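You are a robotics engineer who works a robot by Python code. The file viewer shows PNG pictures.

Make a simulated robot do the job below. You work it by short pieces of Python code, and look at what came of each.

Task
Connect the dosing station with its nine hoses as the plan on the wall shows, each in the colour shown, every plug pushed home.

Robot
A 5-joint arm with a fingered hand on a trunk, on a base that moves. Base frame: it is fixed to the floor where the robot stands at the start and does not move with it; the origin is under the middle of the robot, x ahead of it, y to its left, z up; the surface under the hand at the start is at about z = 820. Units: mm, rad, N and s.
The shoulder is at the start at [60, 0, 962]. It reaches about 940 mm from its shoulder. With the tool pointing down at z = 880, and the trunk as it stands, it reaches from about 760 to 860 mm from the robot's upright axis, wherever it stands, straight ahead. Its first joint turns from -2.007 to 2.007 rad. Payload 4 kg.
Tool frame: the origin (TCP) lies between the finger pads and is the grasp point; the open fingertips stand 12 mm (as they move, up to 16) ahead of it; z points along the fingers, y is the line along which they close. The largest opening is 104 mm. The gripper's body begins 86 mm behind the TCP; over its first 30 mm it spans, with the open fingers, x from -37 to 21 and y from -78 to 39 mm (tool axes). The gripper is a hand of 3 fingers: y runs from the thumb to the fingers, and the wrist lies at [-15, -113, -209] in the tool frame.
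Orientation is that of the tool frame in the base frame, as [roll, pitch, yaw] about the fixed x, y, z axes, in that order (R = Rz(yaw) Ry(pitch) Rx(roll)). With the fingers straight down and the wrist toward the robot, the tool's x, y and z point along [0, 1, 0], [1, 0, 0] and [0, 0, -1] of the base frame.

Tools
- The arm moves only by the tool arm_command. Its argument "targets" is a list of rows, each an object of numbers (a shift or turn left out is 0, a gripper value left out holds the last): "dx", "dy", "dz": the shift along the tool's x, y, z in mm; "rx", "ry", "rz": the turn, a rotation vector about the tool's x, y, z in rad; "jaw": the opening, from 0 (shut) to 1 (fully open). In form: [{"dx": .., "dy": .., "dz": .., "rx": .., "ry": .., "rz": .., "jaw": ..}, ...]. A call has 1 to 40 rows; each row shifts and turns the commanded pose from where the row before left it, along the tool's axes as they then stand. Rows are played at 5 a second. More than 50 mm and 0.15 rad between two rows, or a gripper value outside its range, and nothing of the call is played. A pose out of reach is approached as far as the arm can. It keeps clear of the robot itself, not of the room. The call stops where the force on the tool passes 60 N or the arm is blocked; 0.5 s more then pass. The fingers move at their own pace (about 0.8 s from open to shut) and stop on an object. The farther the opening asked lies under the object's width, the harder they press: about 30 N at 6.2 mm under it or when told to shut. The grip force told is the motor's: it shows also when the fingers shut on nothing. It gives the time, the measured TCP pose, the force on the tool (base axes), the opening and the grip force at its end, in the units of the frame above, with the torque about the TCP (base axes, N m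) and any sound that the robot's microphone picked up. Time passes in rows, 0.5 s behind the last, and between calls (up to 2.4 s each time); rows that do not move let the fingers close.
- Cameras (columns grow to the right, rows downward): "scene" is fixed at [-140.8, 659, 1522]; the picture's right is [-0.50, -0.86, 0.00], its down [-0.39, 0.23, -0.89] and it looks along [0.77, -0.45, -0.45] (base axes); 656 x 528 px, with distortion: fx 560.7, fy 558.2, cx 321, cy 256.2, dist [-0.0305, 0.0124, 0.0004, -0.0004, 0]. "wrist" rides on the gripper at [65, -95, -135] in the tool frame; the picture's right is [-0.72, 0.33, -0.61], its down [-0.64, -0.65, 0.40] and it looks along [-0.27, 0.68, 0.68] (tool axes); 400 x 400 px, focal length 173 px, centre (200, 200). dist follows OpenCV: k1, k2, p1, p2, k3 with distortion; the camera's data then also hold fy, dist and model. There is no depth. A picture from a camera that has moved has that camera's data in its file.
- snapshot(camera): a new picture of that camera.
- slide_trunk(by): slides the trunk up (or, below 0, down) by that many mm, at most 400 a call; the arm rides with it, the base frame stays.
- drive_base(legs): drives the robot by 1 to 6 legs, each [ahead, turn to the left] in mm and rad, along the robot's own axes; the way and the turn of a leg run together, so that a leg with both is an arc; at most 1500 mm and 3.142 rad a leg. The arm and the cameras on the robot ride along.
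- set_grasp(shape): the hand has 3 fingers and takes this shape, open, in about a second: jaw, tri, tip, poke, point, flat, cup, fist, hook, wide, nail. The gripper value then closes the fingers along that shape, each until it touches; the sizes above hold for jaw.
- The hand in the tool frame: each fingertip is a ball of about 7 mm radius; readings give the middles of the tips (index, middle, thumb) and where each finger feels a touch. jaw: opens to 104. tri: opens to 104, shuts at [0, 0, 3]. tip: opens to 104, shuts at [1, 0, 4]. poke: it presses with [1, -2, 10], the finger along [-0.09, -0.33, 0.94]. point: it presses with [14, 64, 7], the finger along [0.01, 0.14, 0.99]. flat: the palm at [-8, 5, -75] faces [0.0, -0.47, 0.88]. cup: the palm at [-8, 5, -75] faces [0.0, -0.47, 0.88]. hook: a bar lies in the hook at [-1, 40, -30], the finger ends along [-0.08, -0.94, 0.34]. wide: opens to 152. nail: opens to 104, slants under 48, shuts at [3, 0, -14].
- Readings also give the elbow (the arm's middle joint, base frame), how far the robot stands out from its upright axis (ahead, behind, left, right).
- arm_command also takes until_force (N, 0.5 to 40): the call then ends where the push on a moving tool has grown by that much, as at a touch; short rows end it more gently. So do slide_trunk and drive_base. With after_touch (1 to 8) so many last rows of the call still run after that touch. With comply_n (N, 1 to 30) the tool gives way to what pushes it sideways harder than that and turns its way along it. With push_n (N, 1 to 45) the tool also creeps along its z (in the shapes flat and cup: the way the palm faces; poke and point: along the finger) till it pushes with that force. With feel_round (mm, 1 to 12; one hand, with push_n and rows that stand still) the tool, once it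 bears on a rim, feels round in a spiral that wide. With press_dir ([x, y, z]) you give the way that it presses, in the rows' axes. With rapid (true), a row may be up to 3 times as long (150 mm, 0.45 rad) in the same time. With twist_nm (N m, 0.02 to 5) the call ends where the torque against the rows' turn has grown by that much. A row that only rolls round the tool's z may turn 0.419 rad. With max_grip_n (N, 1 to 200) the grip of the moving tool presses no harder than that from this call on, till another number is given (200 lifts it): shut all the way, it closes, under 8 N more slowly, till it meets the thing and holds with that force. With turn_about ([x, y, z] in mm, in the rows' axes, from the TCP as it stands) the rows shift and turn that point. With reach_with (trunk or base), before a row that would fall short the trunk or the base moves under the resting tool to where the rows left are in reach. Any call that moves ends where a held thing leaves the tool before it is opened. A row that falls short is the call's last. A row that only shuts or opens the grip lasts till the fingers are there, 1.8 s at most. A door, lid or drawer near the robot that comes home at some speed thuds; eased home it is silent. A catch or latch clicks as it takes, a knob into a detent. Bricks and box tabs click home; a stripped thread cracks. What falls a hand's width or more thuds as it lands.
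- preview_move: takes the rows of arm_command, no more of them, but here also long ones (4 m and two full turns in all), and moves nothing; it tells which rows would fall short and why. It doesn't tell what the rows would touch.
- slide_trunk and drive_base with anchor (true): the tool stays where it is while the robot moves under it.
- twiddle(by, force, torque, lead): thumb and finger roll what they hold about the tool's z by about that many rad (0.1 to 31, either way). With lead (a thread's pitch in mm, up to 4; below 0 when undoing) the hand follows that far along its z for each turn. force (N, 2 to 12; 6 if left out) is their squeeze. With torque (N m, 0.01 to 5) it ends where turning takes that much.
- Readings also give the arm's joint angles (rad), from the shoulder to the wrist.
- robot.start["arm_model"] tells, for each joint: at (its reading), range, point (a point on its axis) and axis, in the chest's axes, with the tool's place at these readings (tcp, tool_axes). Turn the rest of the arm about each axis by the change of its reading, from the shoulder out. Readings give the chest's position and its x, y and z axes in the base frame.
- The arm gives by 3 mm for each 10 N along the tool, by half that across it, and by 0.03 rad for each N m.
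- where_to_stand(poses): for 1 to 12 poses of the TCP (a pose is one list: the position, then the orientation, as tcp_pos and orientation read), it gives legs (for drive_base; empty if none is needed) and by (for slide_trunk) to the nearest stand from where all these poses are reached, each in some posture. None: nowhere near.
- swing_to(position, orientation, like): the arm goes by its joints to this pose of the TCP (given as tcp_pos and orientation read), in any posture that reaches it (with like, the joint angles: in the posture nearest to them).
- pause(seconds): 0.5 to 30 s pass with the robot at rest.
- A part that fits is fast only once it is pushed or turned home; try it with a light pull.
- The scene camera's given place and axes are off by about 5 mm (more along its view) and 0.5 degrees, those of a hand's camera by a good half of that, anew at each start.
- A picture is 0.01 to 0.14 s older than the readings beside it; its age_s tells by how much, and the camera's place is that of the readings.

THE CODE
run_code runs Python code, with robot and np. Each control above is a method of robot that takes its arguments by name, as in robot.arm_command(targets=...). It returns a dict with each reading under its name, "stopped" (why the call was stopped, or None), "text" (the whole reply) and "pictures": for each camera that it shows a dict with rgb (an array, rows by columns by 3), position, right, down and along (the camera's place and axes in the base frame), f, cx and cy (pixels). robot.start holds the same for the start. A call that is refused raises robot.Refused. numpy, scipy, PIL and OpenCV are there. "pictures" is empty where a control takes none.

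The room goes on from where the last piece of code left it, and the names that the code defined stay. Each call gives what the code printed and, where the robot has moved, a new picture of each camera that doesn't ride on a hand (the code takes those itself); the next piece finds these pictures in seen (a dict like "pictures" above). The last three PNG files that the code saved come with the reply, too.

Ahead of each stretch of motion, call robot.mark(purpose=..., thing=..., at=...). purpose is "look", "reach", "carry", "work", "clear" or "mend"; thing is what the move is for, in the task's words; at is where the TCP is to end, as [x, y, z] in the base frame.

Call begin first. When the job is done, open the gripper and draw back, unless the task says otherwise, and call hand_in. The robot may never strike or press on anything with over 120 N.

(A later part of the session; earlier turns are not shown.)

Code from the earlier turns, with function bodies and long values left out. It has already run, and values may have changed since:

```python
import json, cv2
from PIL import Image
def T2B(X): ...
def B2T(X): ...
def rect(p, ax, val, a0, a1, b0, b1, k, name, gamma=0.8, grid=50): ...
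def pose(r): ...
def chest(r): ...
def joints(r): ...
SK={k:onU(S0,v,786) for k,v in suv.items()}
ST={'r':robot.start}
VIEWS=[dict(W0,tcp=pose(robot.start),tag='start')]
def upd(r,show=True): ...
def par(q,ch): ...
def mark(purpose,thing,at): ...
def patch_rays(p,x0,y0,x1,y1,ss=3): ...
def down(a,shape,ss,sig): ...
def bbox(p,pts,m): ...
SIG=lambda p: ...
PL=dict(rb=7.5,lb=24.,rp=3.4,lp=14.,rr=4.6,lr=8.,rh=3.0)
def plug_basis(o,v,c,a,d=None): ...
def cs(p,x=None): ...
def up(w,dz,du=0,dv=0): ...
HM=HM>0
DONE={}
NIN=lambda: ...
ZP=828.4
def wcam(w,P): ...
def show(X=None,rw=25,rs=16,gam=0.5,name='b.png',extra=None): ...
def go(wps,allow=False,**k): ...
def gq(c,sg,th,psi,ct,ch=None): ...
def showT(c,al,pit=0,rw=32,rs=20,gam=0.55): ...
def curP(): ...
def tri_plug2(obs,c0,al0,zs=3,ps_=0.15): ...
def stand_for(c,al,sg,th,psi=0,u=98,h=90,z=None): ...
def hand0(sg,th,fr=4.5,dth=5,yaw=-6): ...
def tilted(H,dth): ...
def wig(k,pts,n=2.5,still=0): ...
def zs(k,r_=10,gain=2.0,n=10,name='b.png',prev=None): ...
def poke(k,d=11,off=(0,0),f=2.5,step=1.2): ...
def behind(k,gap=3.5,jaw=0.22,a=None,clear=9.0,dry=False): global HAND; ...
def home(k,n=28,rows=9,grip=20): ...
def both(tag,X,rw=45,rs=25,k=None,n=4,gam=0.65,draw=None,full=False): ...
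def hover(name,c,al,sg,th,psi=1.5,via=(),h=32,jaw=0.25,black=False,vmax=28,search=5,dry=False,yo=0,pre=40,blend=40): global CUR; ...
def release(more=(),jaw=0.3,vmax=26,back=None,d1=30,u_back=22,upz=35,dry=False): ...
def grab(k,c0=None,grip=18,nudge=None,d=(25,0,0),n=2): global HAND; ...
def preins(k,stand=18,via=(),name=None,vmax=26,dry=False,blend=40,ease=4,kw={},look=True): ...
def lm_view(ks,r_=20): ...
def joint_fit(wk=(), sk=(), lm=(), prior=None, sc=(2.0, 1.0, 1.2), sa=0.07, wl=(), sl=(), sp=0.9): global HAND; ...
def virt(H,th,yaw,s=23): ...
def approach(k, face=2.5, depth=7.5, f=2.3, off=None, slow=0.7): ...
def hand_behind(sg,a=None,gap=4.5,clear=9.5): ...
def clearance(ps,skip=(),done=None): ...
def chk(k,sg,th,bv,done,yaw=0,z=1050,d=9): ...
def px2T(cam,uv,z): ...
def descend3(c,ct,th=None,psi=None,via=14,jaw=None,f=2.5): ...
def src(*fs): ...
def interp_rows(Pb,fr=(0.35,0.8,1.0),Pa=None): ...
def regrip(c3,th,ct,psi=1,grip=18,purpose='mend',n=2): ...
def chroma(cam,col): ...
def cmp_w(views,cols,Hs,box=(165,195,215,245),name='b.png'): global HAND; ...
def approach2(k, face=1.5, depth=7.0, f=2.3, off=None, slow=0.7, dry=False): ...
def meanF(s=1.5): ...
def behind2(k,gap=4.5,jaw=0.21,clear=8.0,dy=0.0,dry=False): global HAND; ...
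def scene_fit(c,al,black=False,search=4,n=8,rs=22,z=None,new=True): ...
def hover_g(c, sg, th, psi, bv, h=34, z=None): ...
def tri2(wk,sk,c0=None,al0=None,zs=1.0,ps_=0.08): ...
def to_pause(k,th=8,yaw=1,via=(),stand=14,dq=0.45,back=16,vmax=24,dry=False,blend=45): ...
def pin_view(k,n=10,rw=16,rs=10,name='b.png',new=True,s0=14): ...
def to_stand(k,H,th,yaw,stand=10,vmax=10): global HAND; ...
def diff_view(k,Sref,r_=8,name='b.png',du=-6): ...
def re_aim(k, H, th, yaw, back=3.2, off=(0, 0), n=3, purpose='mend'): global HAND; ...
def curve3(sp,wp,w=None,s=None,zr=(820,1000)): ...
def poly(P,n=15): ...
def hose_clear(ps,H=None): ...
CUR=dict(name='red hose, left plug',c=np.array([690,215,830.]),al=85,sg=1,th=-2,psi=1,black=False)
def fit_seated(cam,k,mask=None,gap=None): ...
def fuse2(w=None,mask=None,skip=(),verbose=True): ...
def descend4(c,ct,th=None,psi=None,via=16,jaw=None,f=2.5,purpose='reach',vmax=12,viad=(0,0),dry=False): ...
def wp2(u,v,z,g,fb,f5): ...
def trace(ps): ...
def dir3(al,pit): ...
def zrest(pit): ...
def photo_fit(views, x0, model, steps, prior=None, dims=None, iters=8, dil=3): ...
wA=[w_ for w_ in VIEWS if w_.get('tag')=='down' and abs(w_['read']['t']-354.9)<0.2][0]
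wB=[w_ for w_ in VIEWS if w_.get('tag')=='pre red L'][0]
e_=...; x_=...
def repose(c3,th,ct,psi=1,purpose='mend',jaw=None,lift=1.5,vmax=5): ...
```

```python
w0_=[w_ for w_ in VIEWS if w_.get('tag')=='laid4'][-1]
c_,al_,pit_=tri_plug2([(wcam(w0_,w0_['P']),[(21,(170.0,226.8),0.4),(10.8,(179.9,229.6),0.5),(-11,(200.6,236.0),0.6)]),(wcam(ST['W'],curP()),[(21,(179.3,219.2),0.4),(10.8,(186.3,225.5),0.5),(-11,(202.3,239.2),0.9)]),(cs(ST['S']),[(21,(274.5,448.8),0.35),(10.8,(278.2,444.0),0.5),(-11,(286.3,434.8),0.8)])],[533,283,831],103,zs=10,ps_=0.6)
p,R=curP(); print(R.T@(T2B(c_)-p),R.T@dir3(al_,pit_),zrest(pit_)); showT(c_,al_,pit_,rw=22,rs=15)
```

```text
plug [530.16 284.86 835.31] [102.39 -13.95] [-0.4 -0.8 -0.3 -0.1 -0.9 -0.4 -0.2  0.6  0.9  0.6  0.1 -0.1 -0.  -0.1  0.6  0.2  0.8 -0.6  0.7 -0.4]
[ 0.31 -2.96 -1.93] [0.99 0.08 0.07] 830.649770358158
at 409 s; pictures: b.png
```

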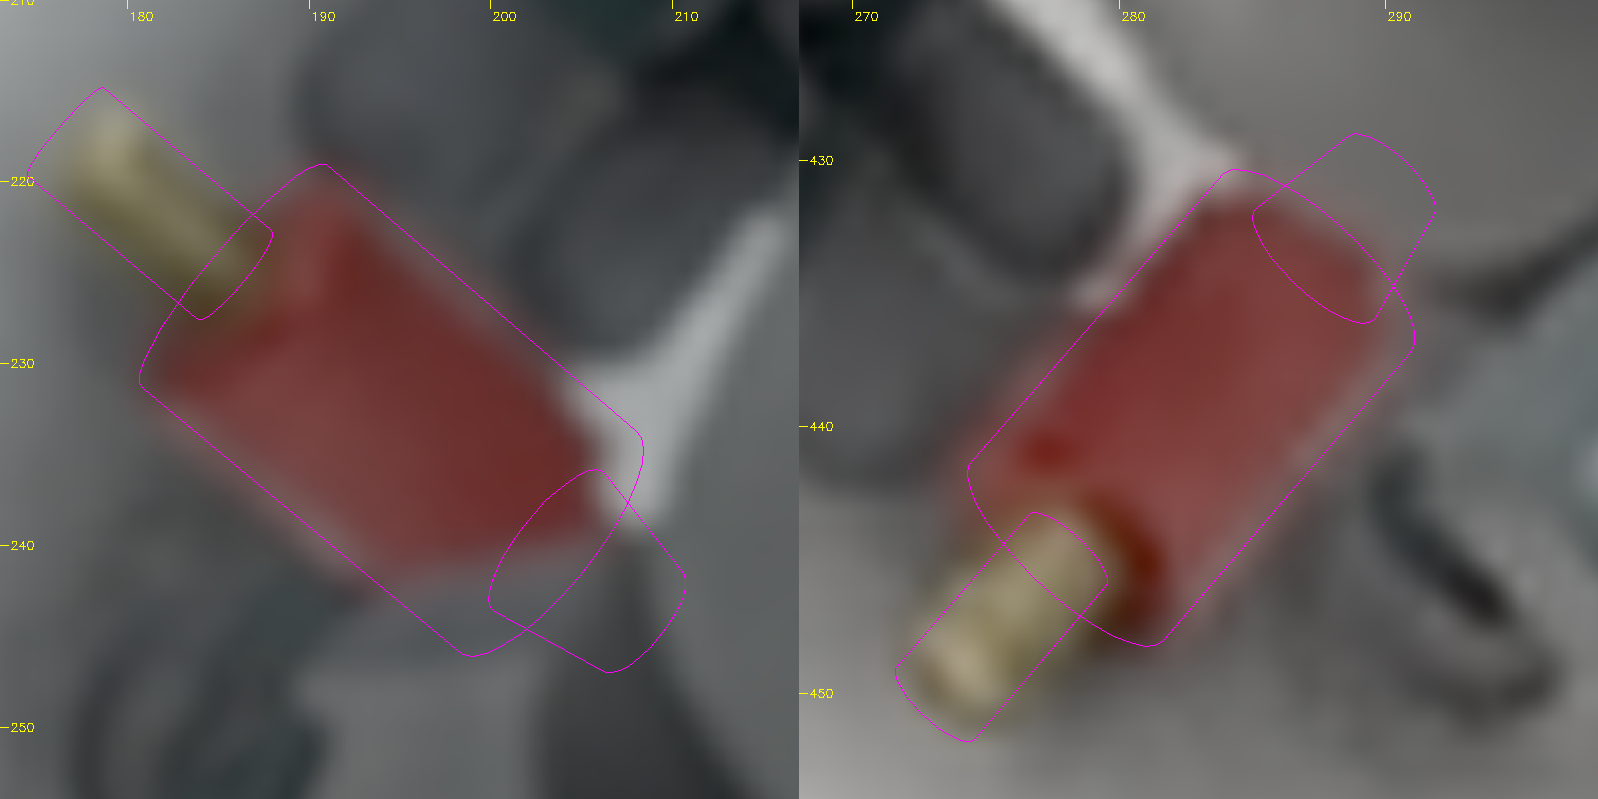

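```python
def two_views(wa,wb,z,box,k=8):
    ims=[rect(wcam(w_,w_['P']),2,z,*box,k,None,gamma=0.6,grid=10) for w_ in (wa,wb)]; return np.hstack(ims)
Image.fromarray(np.vstack([two_views(w0_,ST['W'],828.4,(165,235,480,520),10),two_views(w0_,ST['W'],829,(255,325,505,555),10)])).save('b.png')
```

```text
at 409 s; pictures: b.png
```

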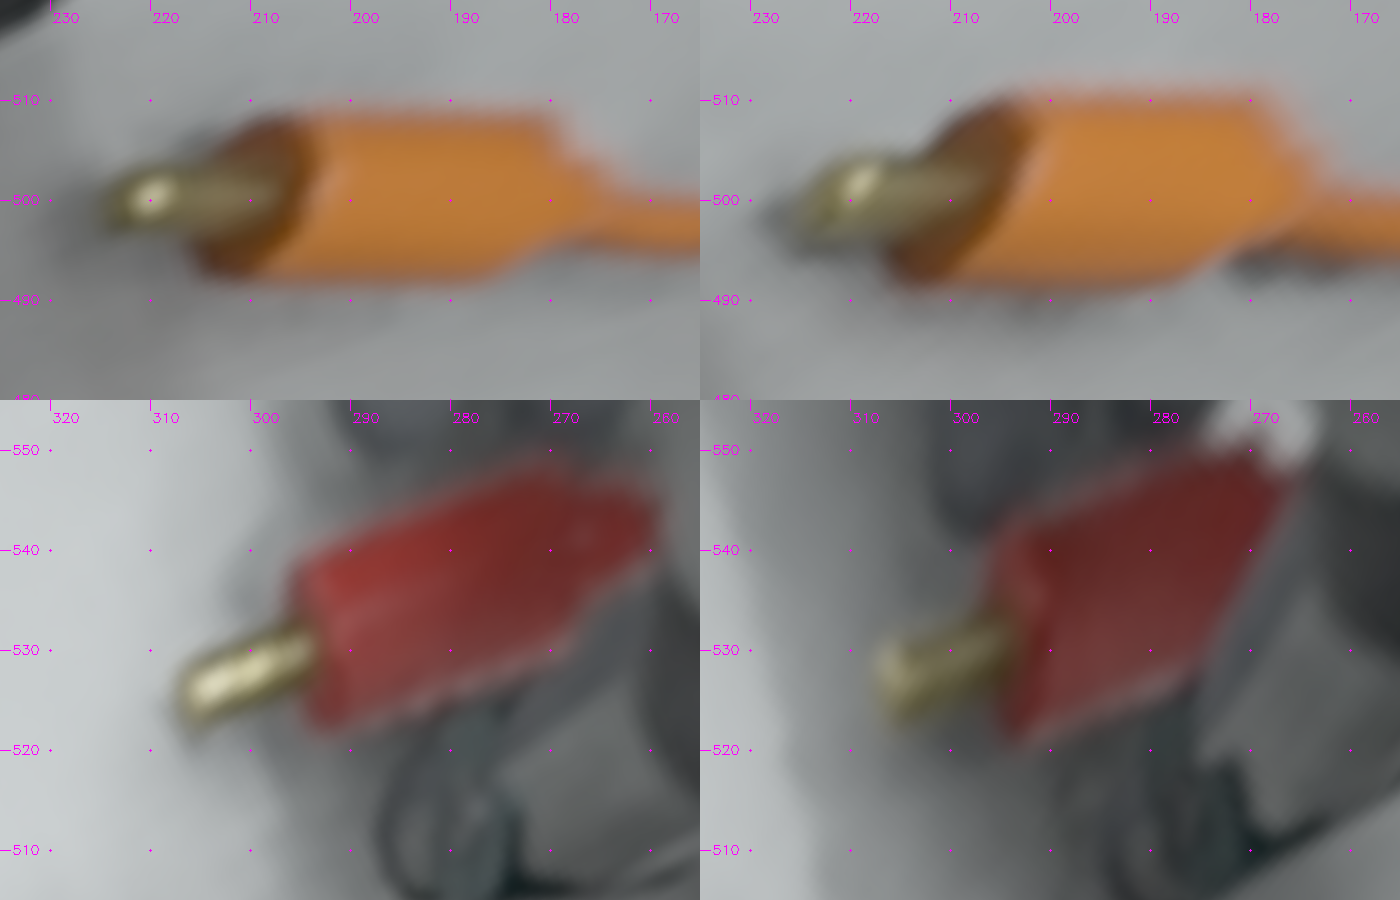

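```python
mark('mend','red hose, left plug',pose(ST['r'])[0])
r=upd(robot.arm_command(targets=[dict(dx=1.6,dy=-0.8,dz=-3.0),dict(jaw=0.0),{},{},{}],max_grip_n=6))
HAND=dict(c=np.array([-2.7,-0.7,4.5]),a=hand0(1,3,dth=0,yaw=4)['a']); both('light',T2B(CUR['c']),n=4); fuse2(); show(rw=22,rs=14)
```

```text
t 410.8 stop None tcpT [533.52 286.55 836.  ] F_T [0.26 0.36 0.9 ] Tq [-0.01  0.    0.02] w 11.2 gf 6.5 tips [[4.6, 14.1, 4.2], [-11.7, 13.1, 3.8], [-0.1, -12.6, 3.7]] q [ 1.49  0.34  2.42 -0.31 -0.27] base [103.78 188.64] 89.9 cz 1049.3 {'mean force': [-0.06, 0.04, 0.52], 'touch': [[5.5, 9.0, 4.7], [-11.2, 8.5, 5.7], [-0.4, -7.9, 6.0]], "joints allow a turn about the tool's z of": [0.0, 0.0]}
fuse ['WC', 'KITCHEN', 'SINKS'] shift [-0.06 -0.31  0.43] res/sg [ 0.2 -0.5 -0.2  0.5  0.4  0.6] vs reading [-0.64  0.04 -0.21] [('KITCHEN', [0.6, -0.4], 10.8), ('SINKS', [0.9, -0.7], 10.9)]
at 411 s; pictures: scene, b.png
```

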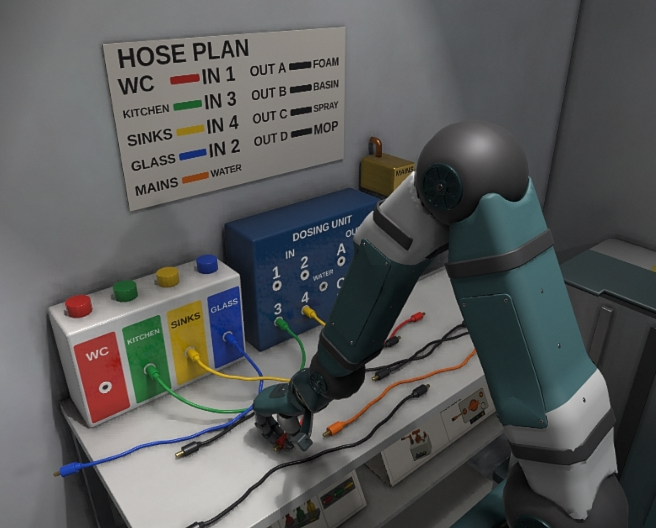

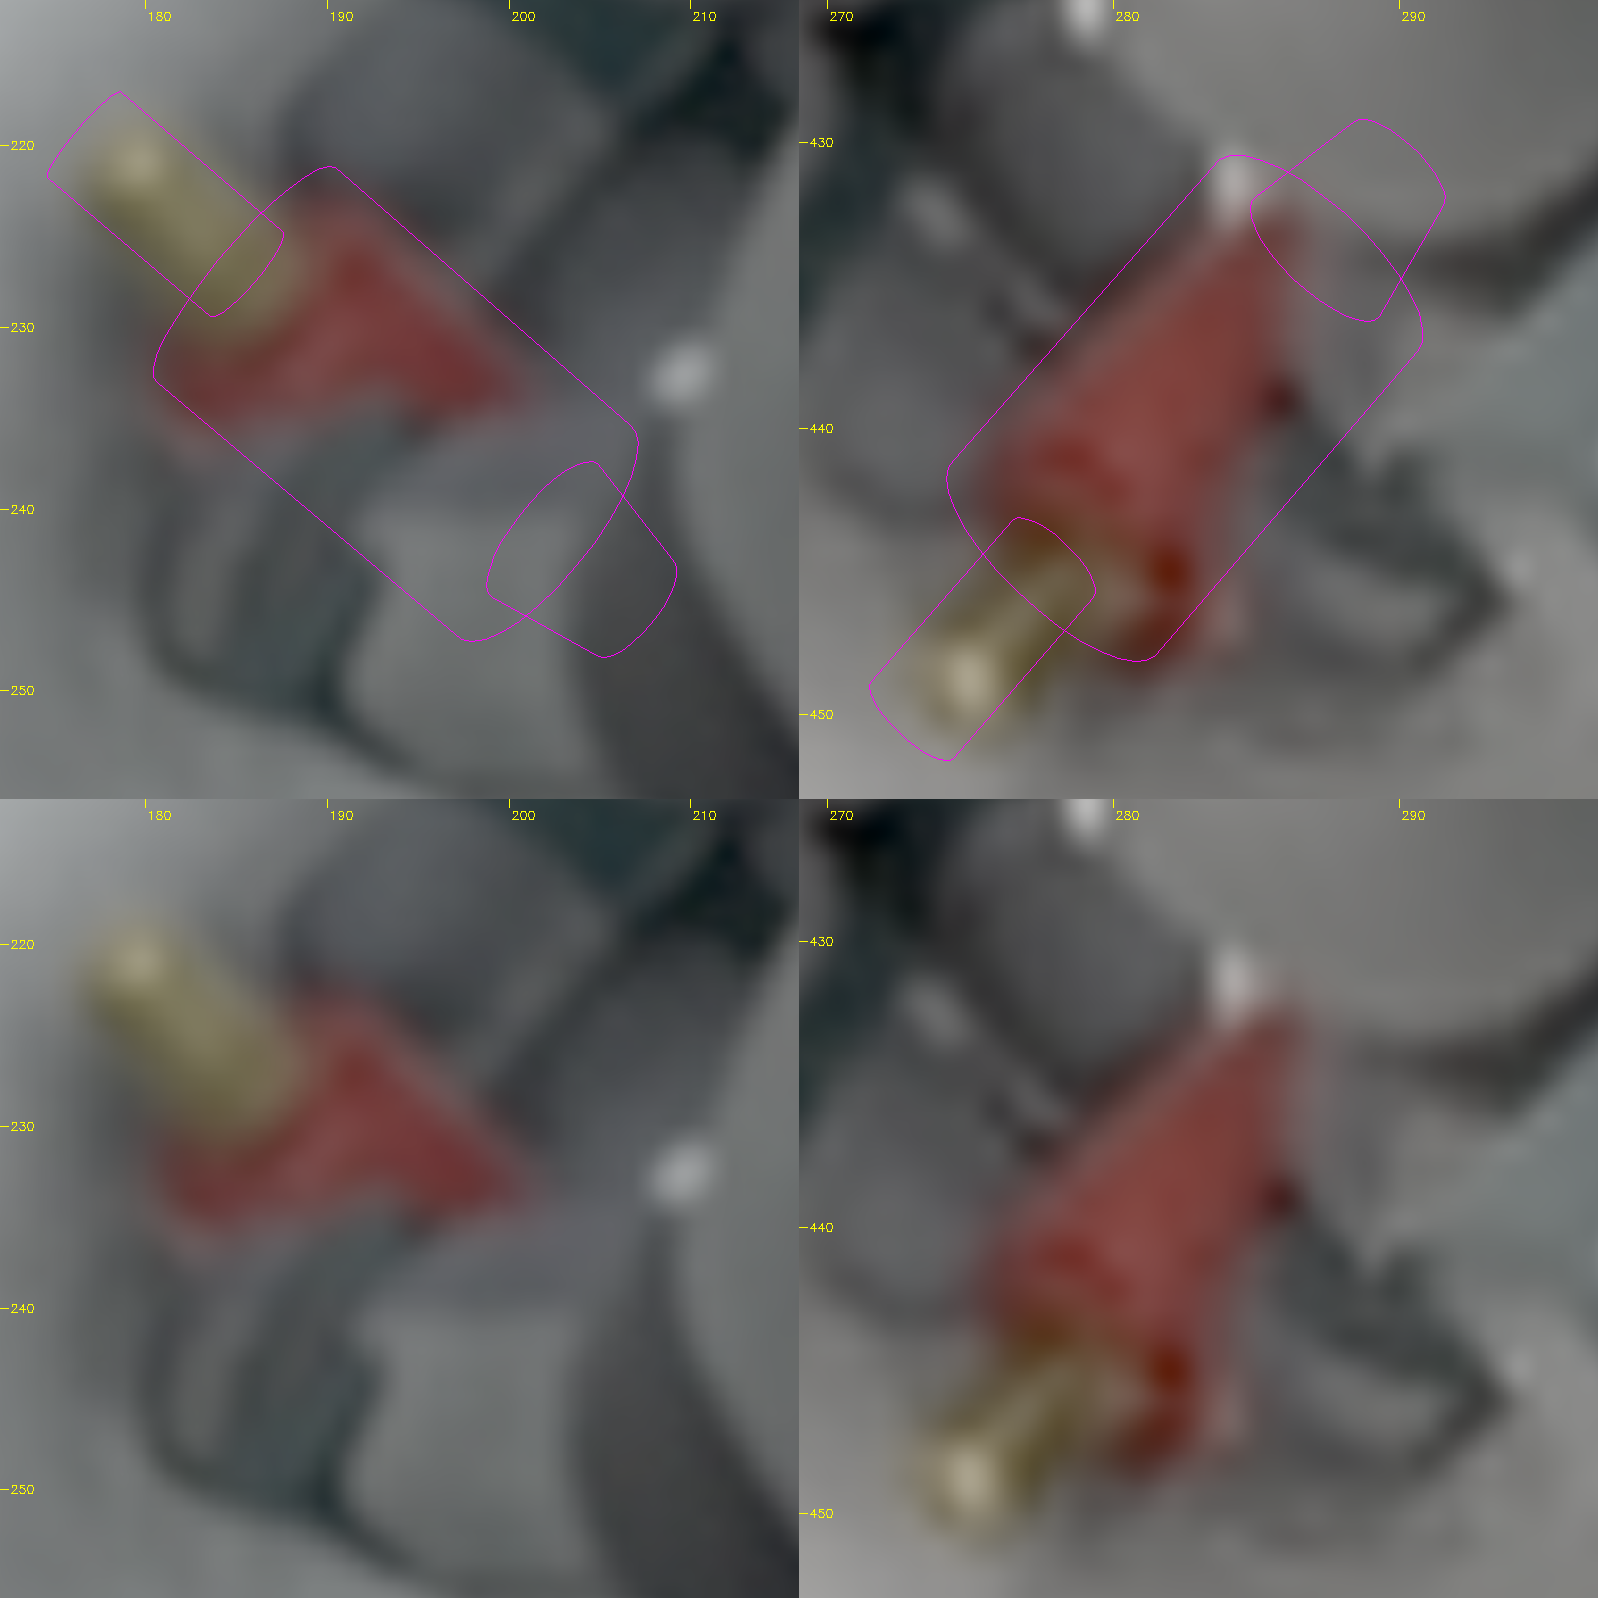

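```python
ch_=chest(ST['r']); q_,e_,al_=gq(np.array([533.2,283.0,ZP]),1,3,1,np.array([-3.0,-0.7,3.4]),ch_); g_=par(q_,ch_); print(B2T(g_[:3]),al_)
mark('mend','red hose, left plug',g_[:3]); r=go([up(g_,1.2),up(g_,-1.0)],vmax=3,wmax=0.08,ease=1.5,blend=2,kw=dict(max_grip_n=3.5,until_force=8))
HAND=dict(c=np.array([-3.0,-0.7,3.5]),a=hand0(1,3,dth=0,yaw=3)['a']); both('flat',T2B(CUR['c']),n=6); p,R=fuse2(); print(B2T(p)); show(rw=22,rs=14)
```

```text
[533.89 285.81 831.96] 88.90908792771876
7 rows max 1.4 0.073 every row is in reach
t 413.2 stop stopped in row 7: the force on the tool changed by as much as was asked; the commanded pose now lies on the row's line, as far along as the tool got tcpT [534.14 287.27 834.8 ] F_T [0.07 1.1  3.1 ] Tq [-0.05  0.01  0.03] w 11.1 gf 3.4 tips [[6.6, 13.1, 4.3], [-11.0, 13.6, 3.9], [0.0, -14.6, 3.9]] q [ 1.52  0.35  2.42 -0.29  0.08] base [103.78 188.64] 89.9 cz 1049.3 {'touch': [[5.3, 8.0, 4.7], [-11.7, 8.5, 5.0], [-0.4, -9.1, 5.1]], "joints allow a turn about the tool's z of": [0.0, 0.0], 'stopped in row 7': "the force on the tool changed by as much as was asked; the commanded pose now lies on the row's line, as far along as the tool got"}
  err [0.24 1.46 3.84] [ 0.6 -3.1  1.6]
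fuse ['WC', '1', '2', 'GLASS', 'KITCHEN', 'SINKS'] shift [-0.1  -0.87  0.4 ] res/sg [ 0.1 -0.4  0.3 -0.  -0.4  0.1  0.   0.6 -0.   0.2  1.   0.3] vs reading [-0.03 -0.61 -0.13] [('GLASS', [1.6, -0.1], 8.3), ('KITCHEN', [1.2, -0.6], 10.7), ('SINKS', [1.8, -0.8], 10.2)]
[534.11 286.65 834.67]
at 413 s; pictures: scene, b.png
```

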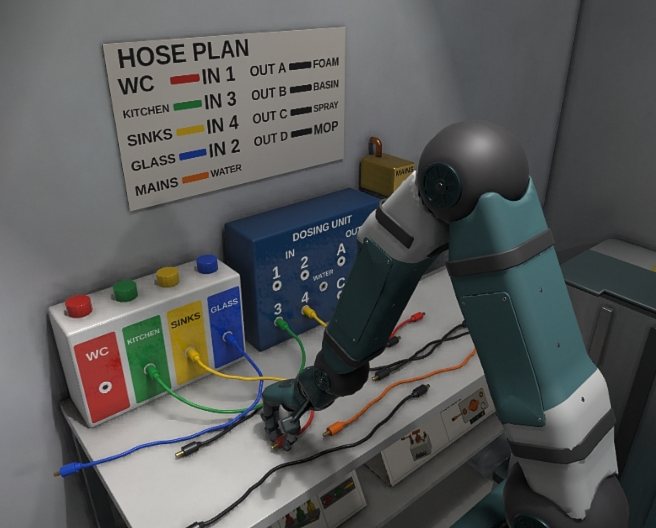

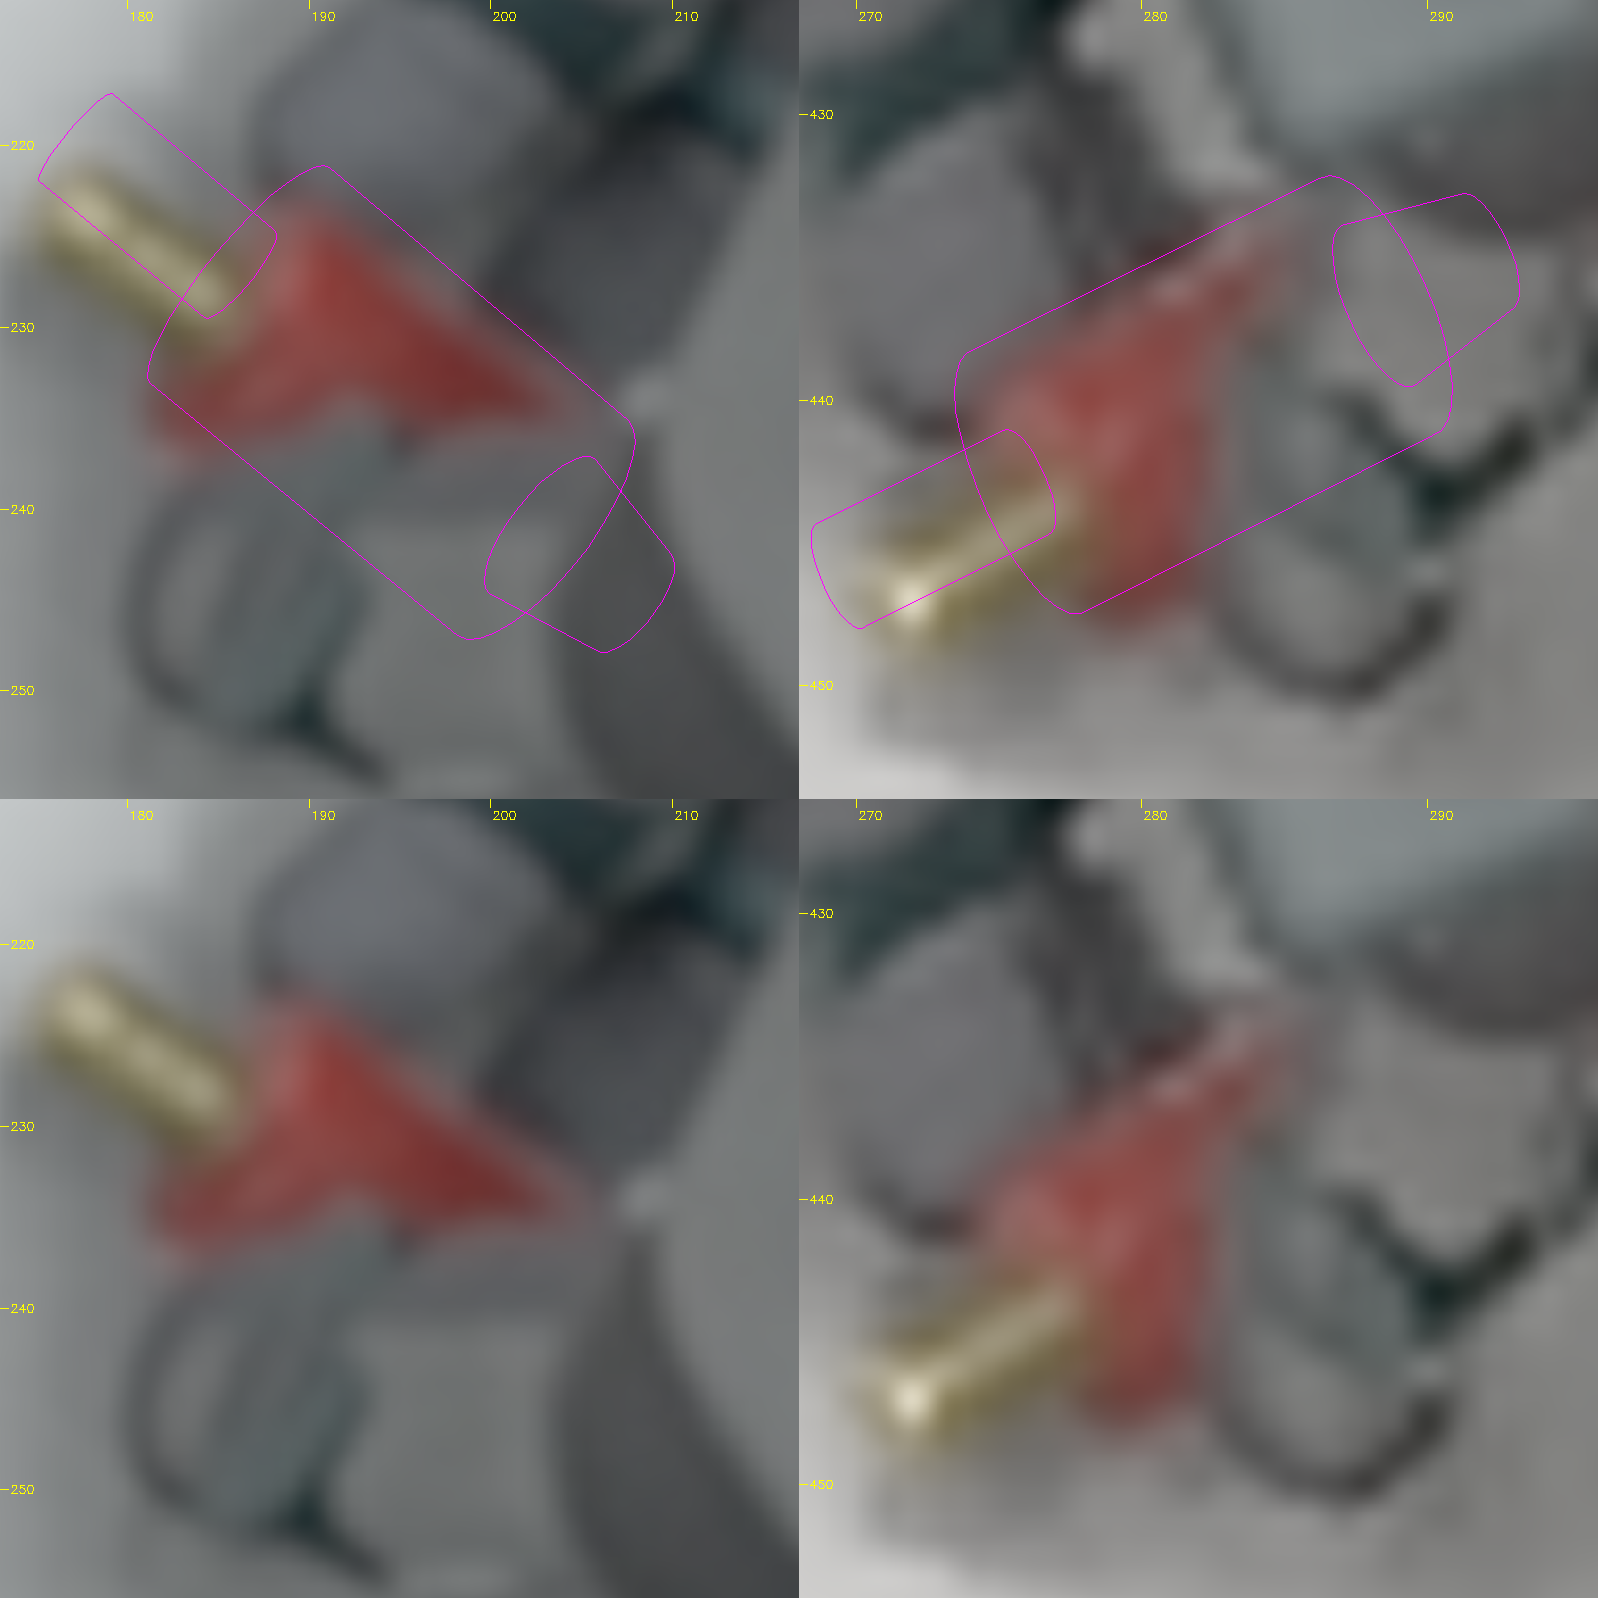

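```python
for i_ in range(2):
    r=robot.pause(seconds=1.5); print(r['t'],B2T(np.array(r['tcp_pos'])),B2T(r['mean force']),r['width'],r['gripper_force'],r['fingertips'],r.get('touch'))
```

```text
414.7 [534.02 287.18 834.8 ] [0.6  0.36 2.37] 11.0 3.6 [[6.6, 13.1, 4.3], [-11.0, 13.6, 3.9], [0.0, -14.6, 3.9]] [[6.1, 8.2, 5.2], [-11.6, 8.2, 5.0], [-0.6, -7.6, 5.1]]
416.2 [534.02 287.18 834.8 ] [ 0.22 -0.35  2.51] 11.0 3.4 [[6.6, 13.1, 4.3], [-11.0, 13.6, 3.9], [0.0, -14.6, 3.9]] [[6.4, 8.0, 5.7], [-12.9, 8.3, 4.9], [-0.5, -7.3, 4.8]]
at 416 s; pictures: scene
```

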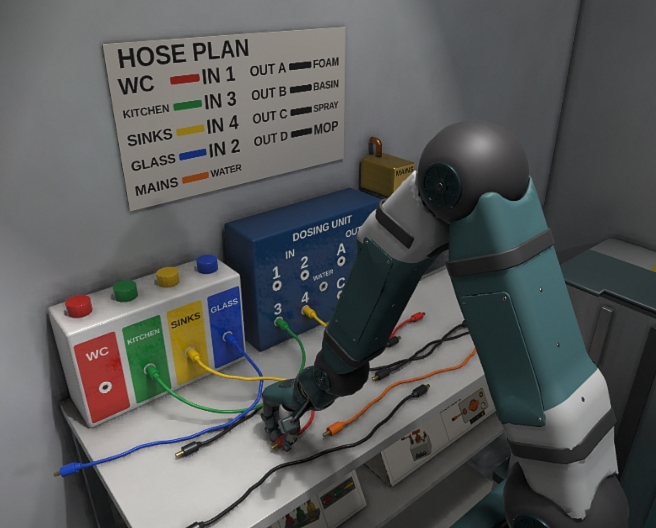

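```python
mark('mend','red hose, left plug',pose(ST['r'])[0]-[0,0,2.8])
r=upd(robot.arm_command(targets=[{}]*8,push_n=7,max_grip_n=3.5))
```

```text
t 418.1 stop None tcpT [534.63 287.19 833.6 ] F_T [0.36 0.35 5.3 ] Tq [-0.01  0.03  0.02] w 13.4 gf 3.4 tips [[6.6, 13.1, 4.3], [-11.0, 13.6, 3.9], [0.0, -14.6, 3.9]] q [ 1.52  0.35  2.42 -0.29  0.08] base [103.78 188.64] 89.9 cz 1049.3 {'mean force': [-0.03, -0.09, 6.0], 'touch': [[6.6, 8.1, 5.6], [-12.7, 7.5, 4.8], [-0.1, -9.1, 4.1]], "joints allow a turn about the tool's z of": [0.0, 0.0]}
at 418 s; pictures: scene
```

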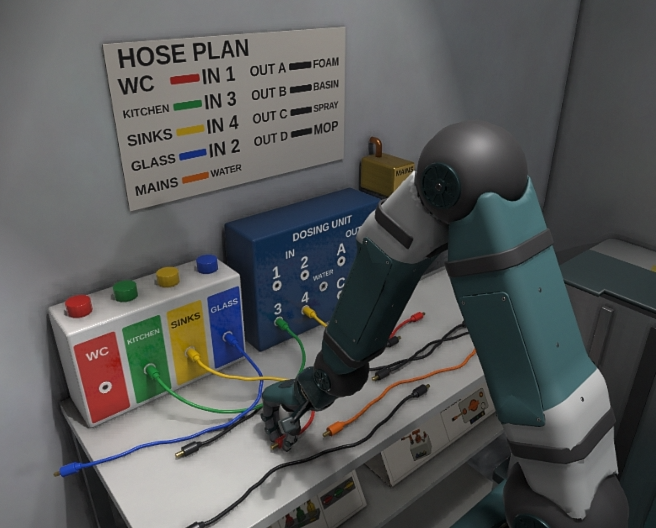

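```python
for i_ in range(2):
    r=robot.pause(seconds=1.0); print(r['t'],B2T(np.array(r['tcp_pos'])),B2T(r['mean force']),r['width'],r['gripper_force'],r['fingertips'],r.get('touch'))
upd(r,show=False); both('flat2',T2B(CUR['c']),n=6); p,R=fuse2(); print(B2T(p)); show(rw=22,rs=14)
```

```text
419.1 [534.63 287.19 833.5 ] [0.38 0.28 4.75] 13.7 3.9 [[6.6, 13.1, 4.3], [-11.0, 13.6, 3.9], [0.0, -14.6, 3.9]] [[5.9, 7.3, 5.5], [-11.8, 8.4, 5.3], [0.2, -8.3, 4.2]]
420.1 [534.63 287.19 833.5 ] [0.39 0.12 5.35] 13.7 3.5 [[6.6, 13.1, 4.3], [-11.0, 13.6, 3.9], [0.0, -14.6, 3.9]] [[5.7, 8.1, 4.9], [-10.8, 7.9, 3.8], [-0.4, -9.0, 3.2]]
fuse ['WC', '1', '2', 'GLASS', 'KITCHEN', 'SINKS'] shift [-0.54 -0.43  0.15] res/sg [-0.3 -0.3  0.3 -0.  -0.3  0.2  0.5  0.7 -0.3 -0.1  0.7  0.5] vs reading [-0.05 -0.79  0.1 ] [('GLASS', [1.3, -0.0], 8.7), ('KITCHEN', [0.3, -0.1], 10.4), ('SINKS', [1.1, -0.2], 11.2)]
[534.58 286.4  833.6 ]
at 420 s; pictures: scene, b.png
```

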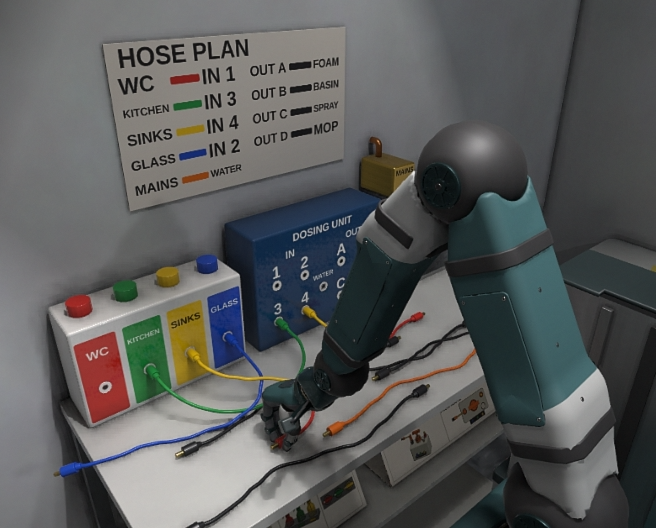

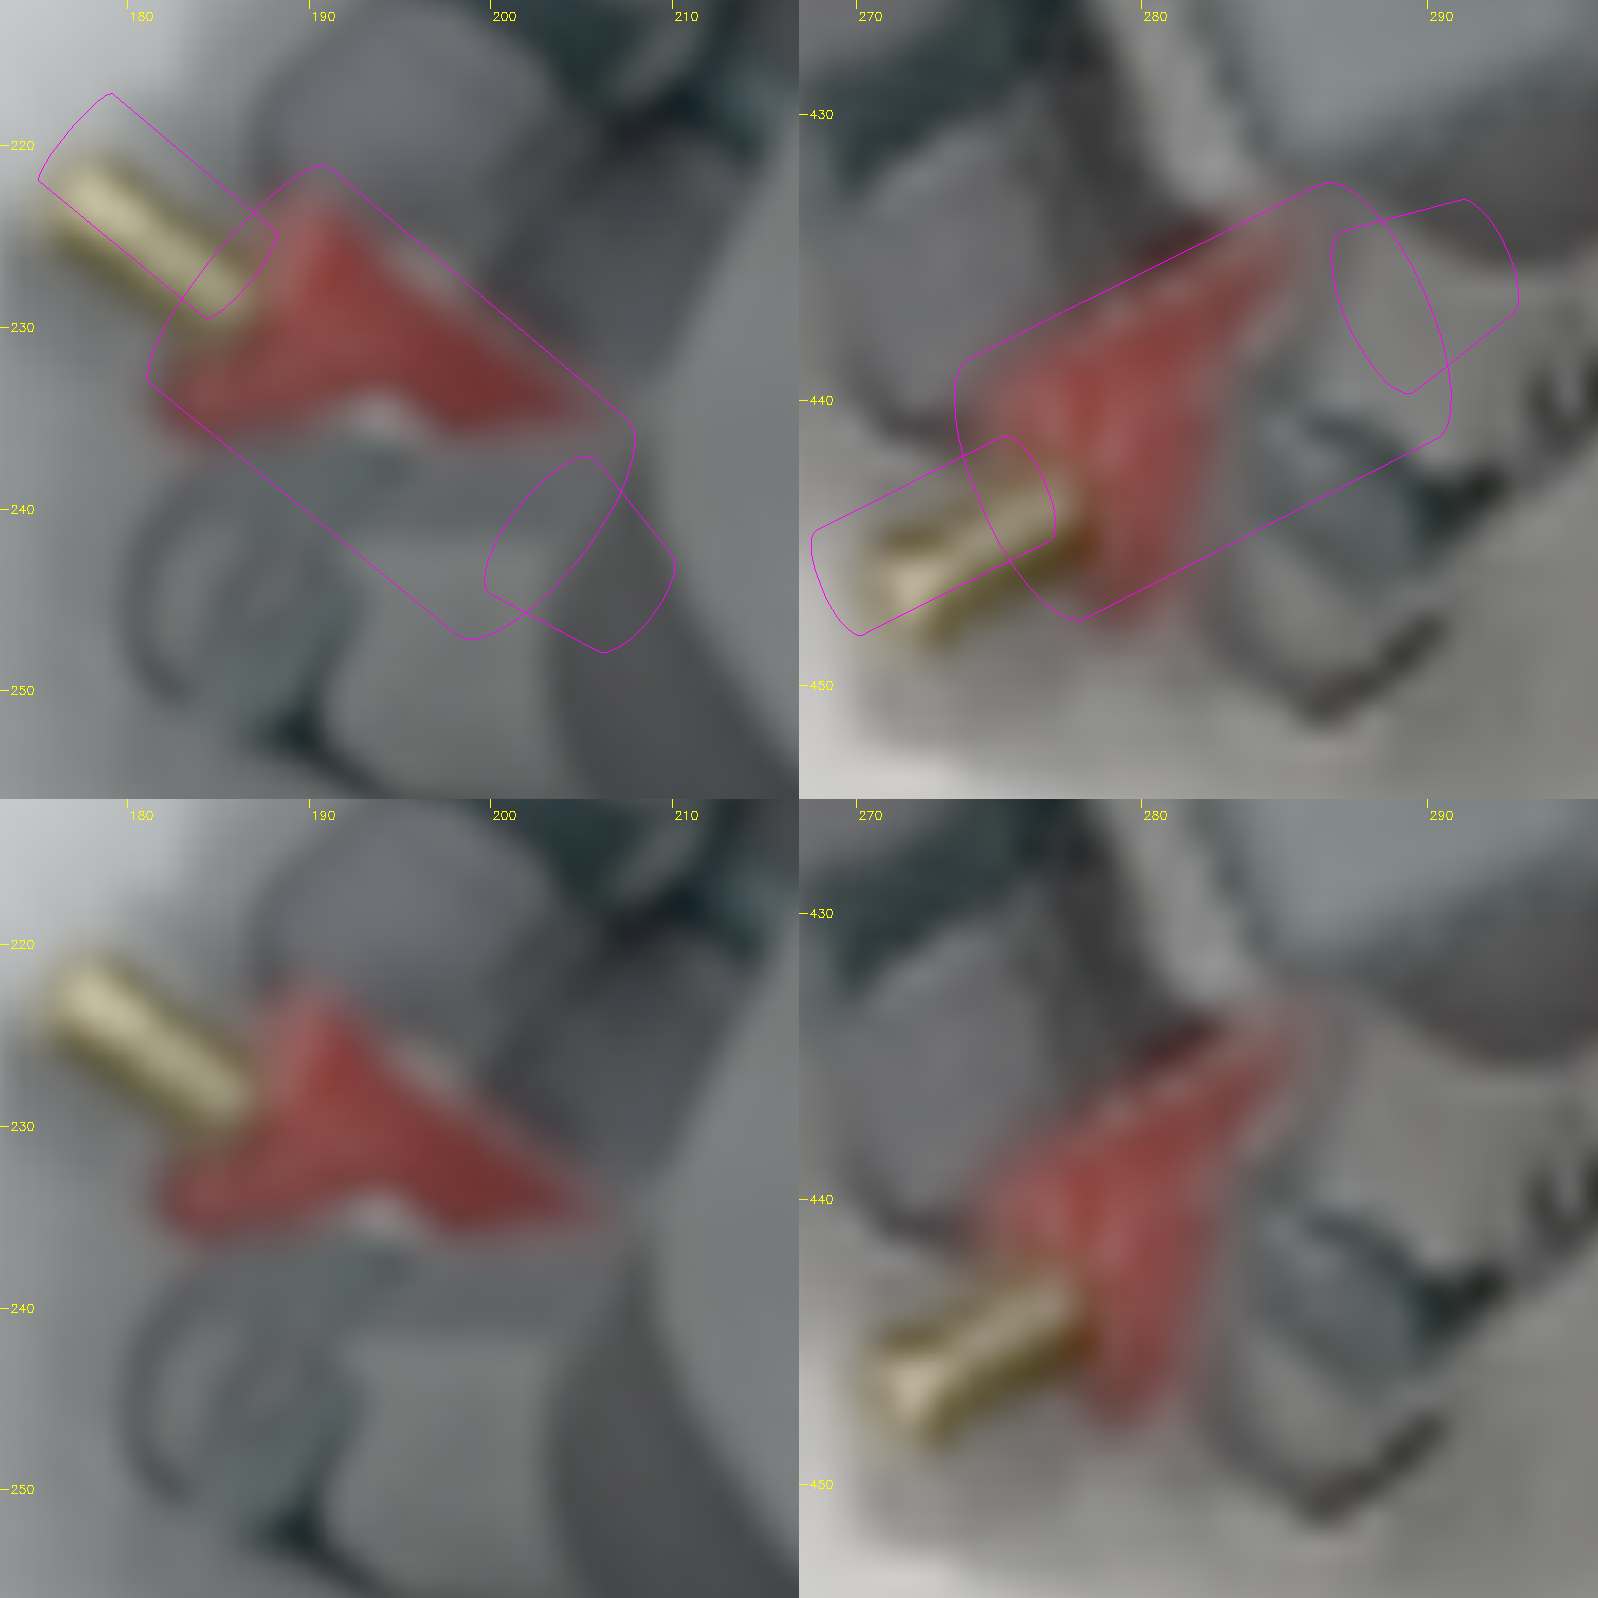

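```python
r=upd(robot.arm_command(targets=[dict(dz=0.5),{},{}],max_grip_n=1.8))
r=upd(robot.arm_command(targets=[{},{},{}],max_grip_n=12))
both('flat3',T2B(CUR['c']),n=6); p,R=fuse2(); print(B2T(p)); show(rw=22,rs=14)
```

```text
t 421.2 stop None tcpT [534.36 287.43 833.2 ] F_T [-0.58  0.19  5.4 ] Tq [-0.01  0.01  0.04] w 13.4 gf 1.9 tips [[5.8, 12.7, 3.2], [-11.8, 13.3, 4.3], [-0.5, -14.3, 3.6]] q [ 1.52  0.35  2.42 -0.3   0.08] base [103.78 188.64] 89.9 cz 1049.3 {'mean force': [0.81, -0.38, 5.08], 'touch': [[5.8, 6.9, 4.2], [-10.7, 8.1, 4.4], [0.4, -8.8, 4.0]], "joints allow a turn about the tool's z of": [0.0, 0.0]}
t 422.0 stop None tcpT [533.99 286.99 832.6 ] F_T [ 0.25 -0.34  4.5 ] Tq [-0.04 -0.02  0.02] w 13.4 gf 12.1 tips [[4.6, 12.1, 3.1], [-11.8, 13.3, 4.3], [0.1, -13.8, 2.6]] q [ 1.52  0.35  2.42 -0.3   0.08] base [103.78 188.64] 89.9 cz 1049.3 {'mean force': [-0.44, -0.42, 4.09], 'touch': [[4.8, 7.6, 4.0], [-10.9, 8.1, 3.6], [0.2, -9.3, 3.8]], "joints allow a turn about the tool's z of": [0.0, 0.0]}
fuse ['WC', '1', '2', 'GLASS', 'KITCHEN', 'SINKS'] shift [-0.12 -0.5   0.32] res/sg [-0.  -0.3  0.3 -0.1 -0.4  0.1  0.1  0.5 -0.1  0.1  1.2  0.2] vs reading [-0.02 -0.2   0.35] [('GLASS', [1.1, -0.2], 9.0), ('KITCHEN', [0.6, -0.4], 10.2), ('SINKS', [1.3, -0.9], 10.4)]
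[533.97 286.79 832.95]
at 422 s; pictures: scene, b.png
```

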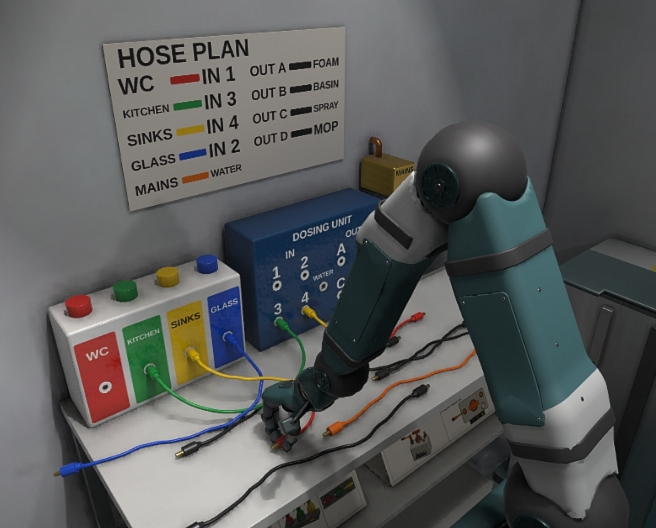

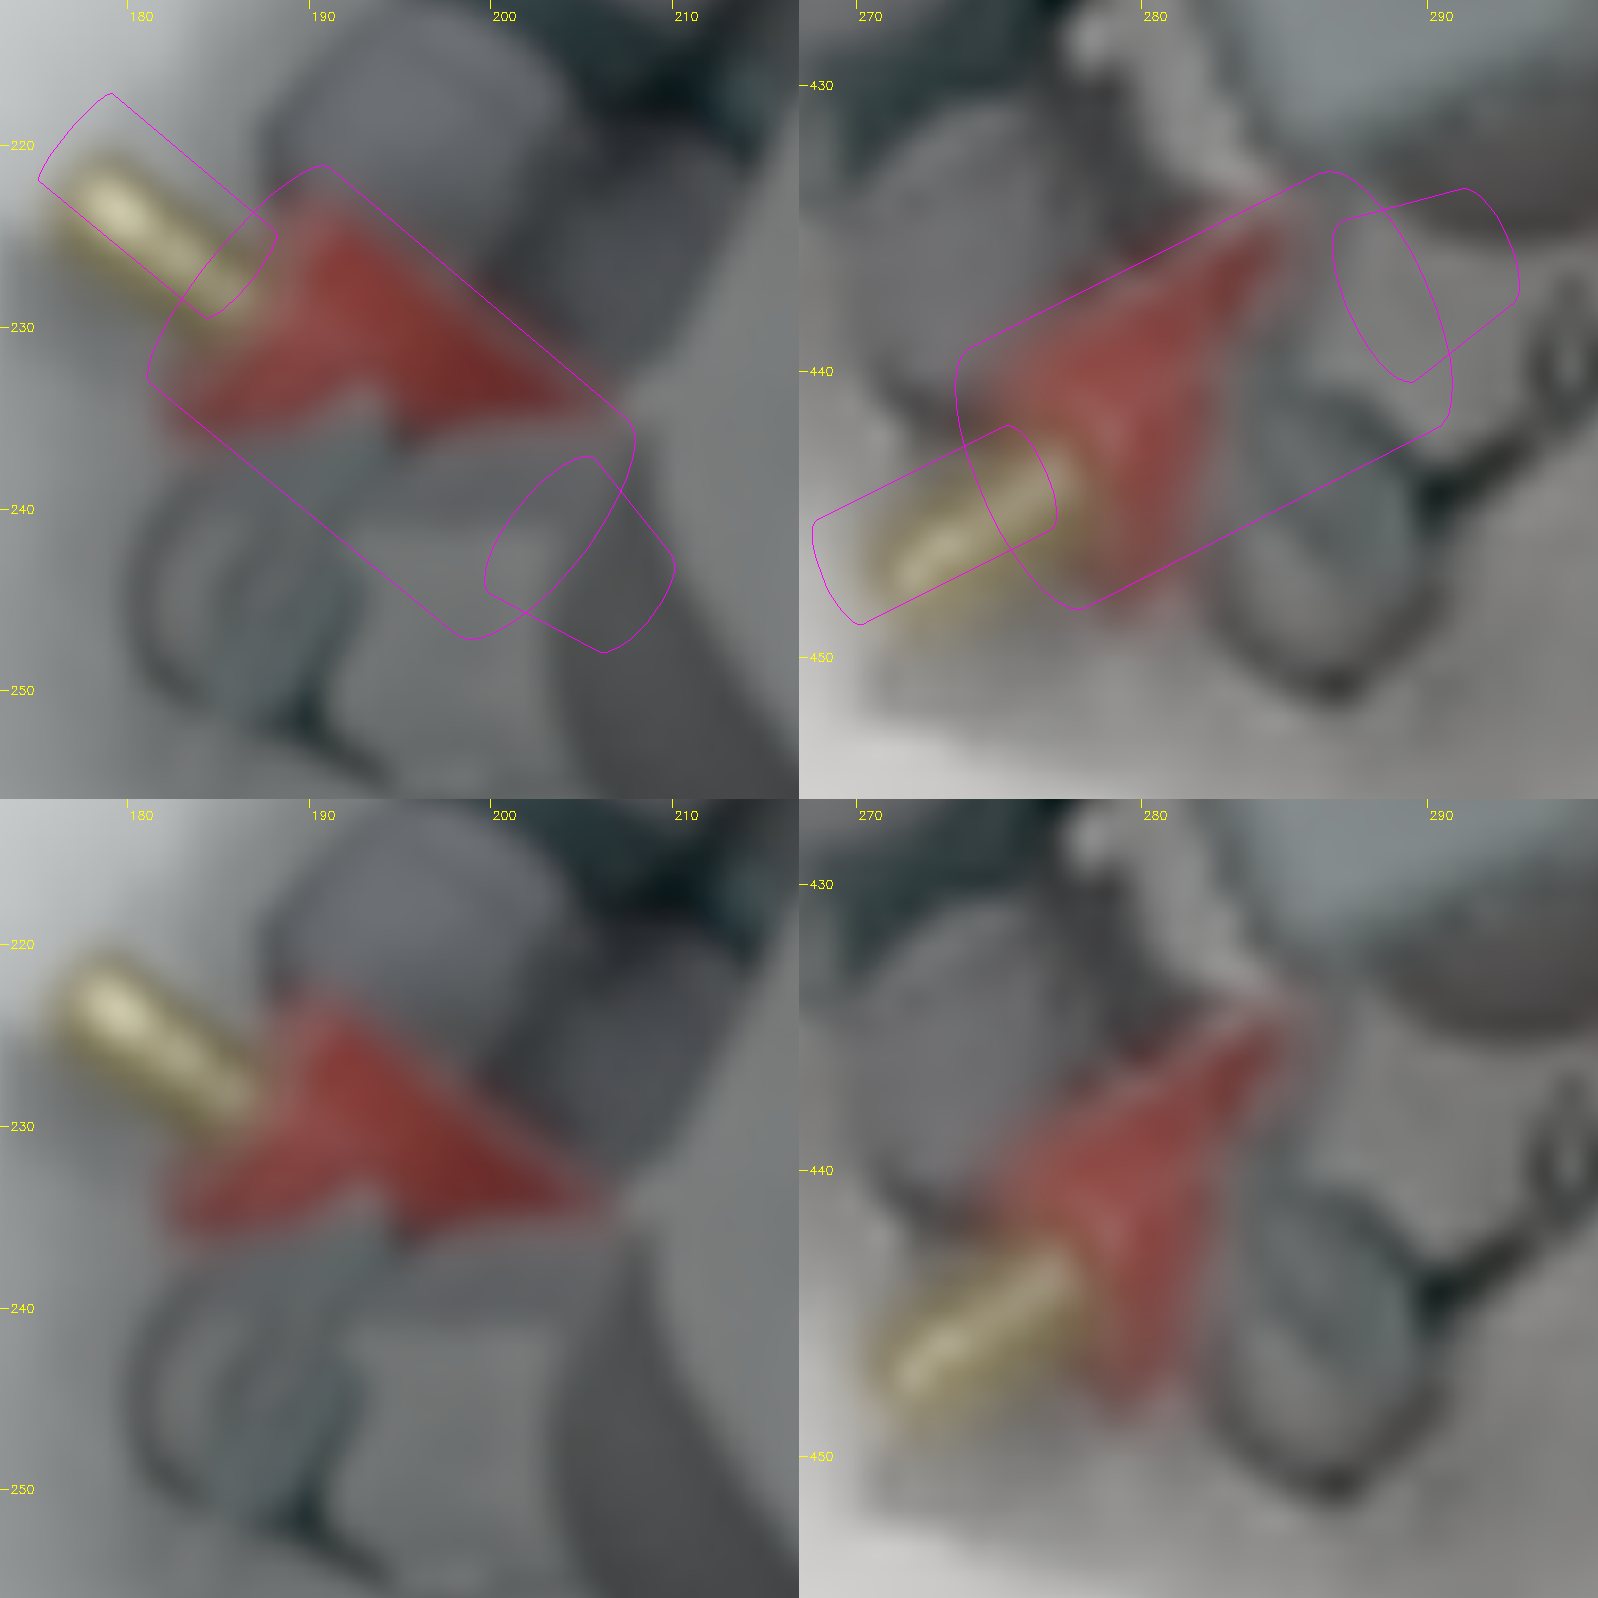

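```python
HAND=dict(c=np.array([-3.4,-1.0,4.4]),a=hand0(1,3,dth=0,yaw=-3)['a'])
g0_=par(joints(ST['r']),chest(ST['r'])); mark('carry','red hose, left plug to IN 1',T2B(SK['1'])-NIN()*40)
r=go([up(g0_,25,0,-3),up(g0_,75,20,-20)],vmax=14,ease=3,blend=20); pin_view('1',n=6,rw=22,rs=13,s0=6)
```

```text
9 rows max 12.9 0.009 every row is in reach
t 424.5 stop None tcpT [554.59 267.1  905.8 ] F_T [ 0.27 -0.85 -0.7 ] Tq [-0.01  0.03  0.05] w 12.8 gf 12.1 tips [[4.6, 12.1, 3.1], [-11.8, 13.3, 4.3], [0.1, -13.8, 2.6]] q [ 1.56  0.18  2.34 -0.04  0.08] base [103.78 188.64] 89.9 cz 1049.3 {'touch': [[5.2, 7.8, 3.8], [-10.7, 7.7, 5.3], [-0.2, -9.2, 4.2]], "joints allow a turn about the tool's z of": [0.0, 0.0]}
  err [ 0.26 -0.14 -1.02] [-2.  -0.3  3.8]
fuse ['WC'] shift [ 0.26 -0.46  0.09] res [0.1 0. ] vs reading [ 0.49 -0.62 -0.18]
tip-socket [-214.19  167.2   -64.57] [89.66 -0.15]
21 [178.55 223.94] 11.5 [185.77 228.89] 
21 [272.88 400.87] 11.5 [277.67 398.38]
at 425 s; pictures: scene, a.png, b.png
```

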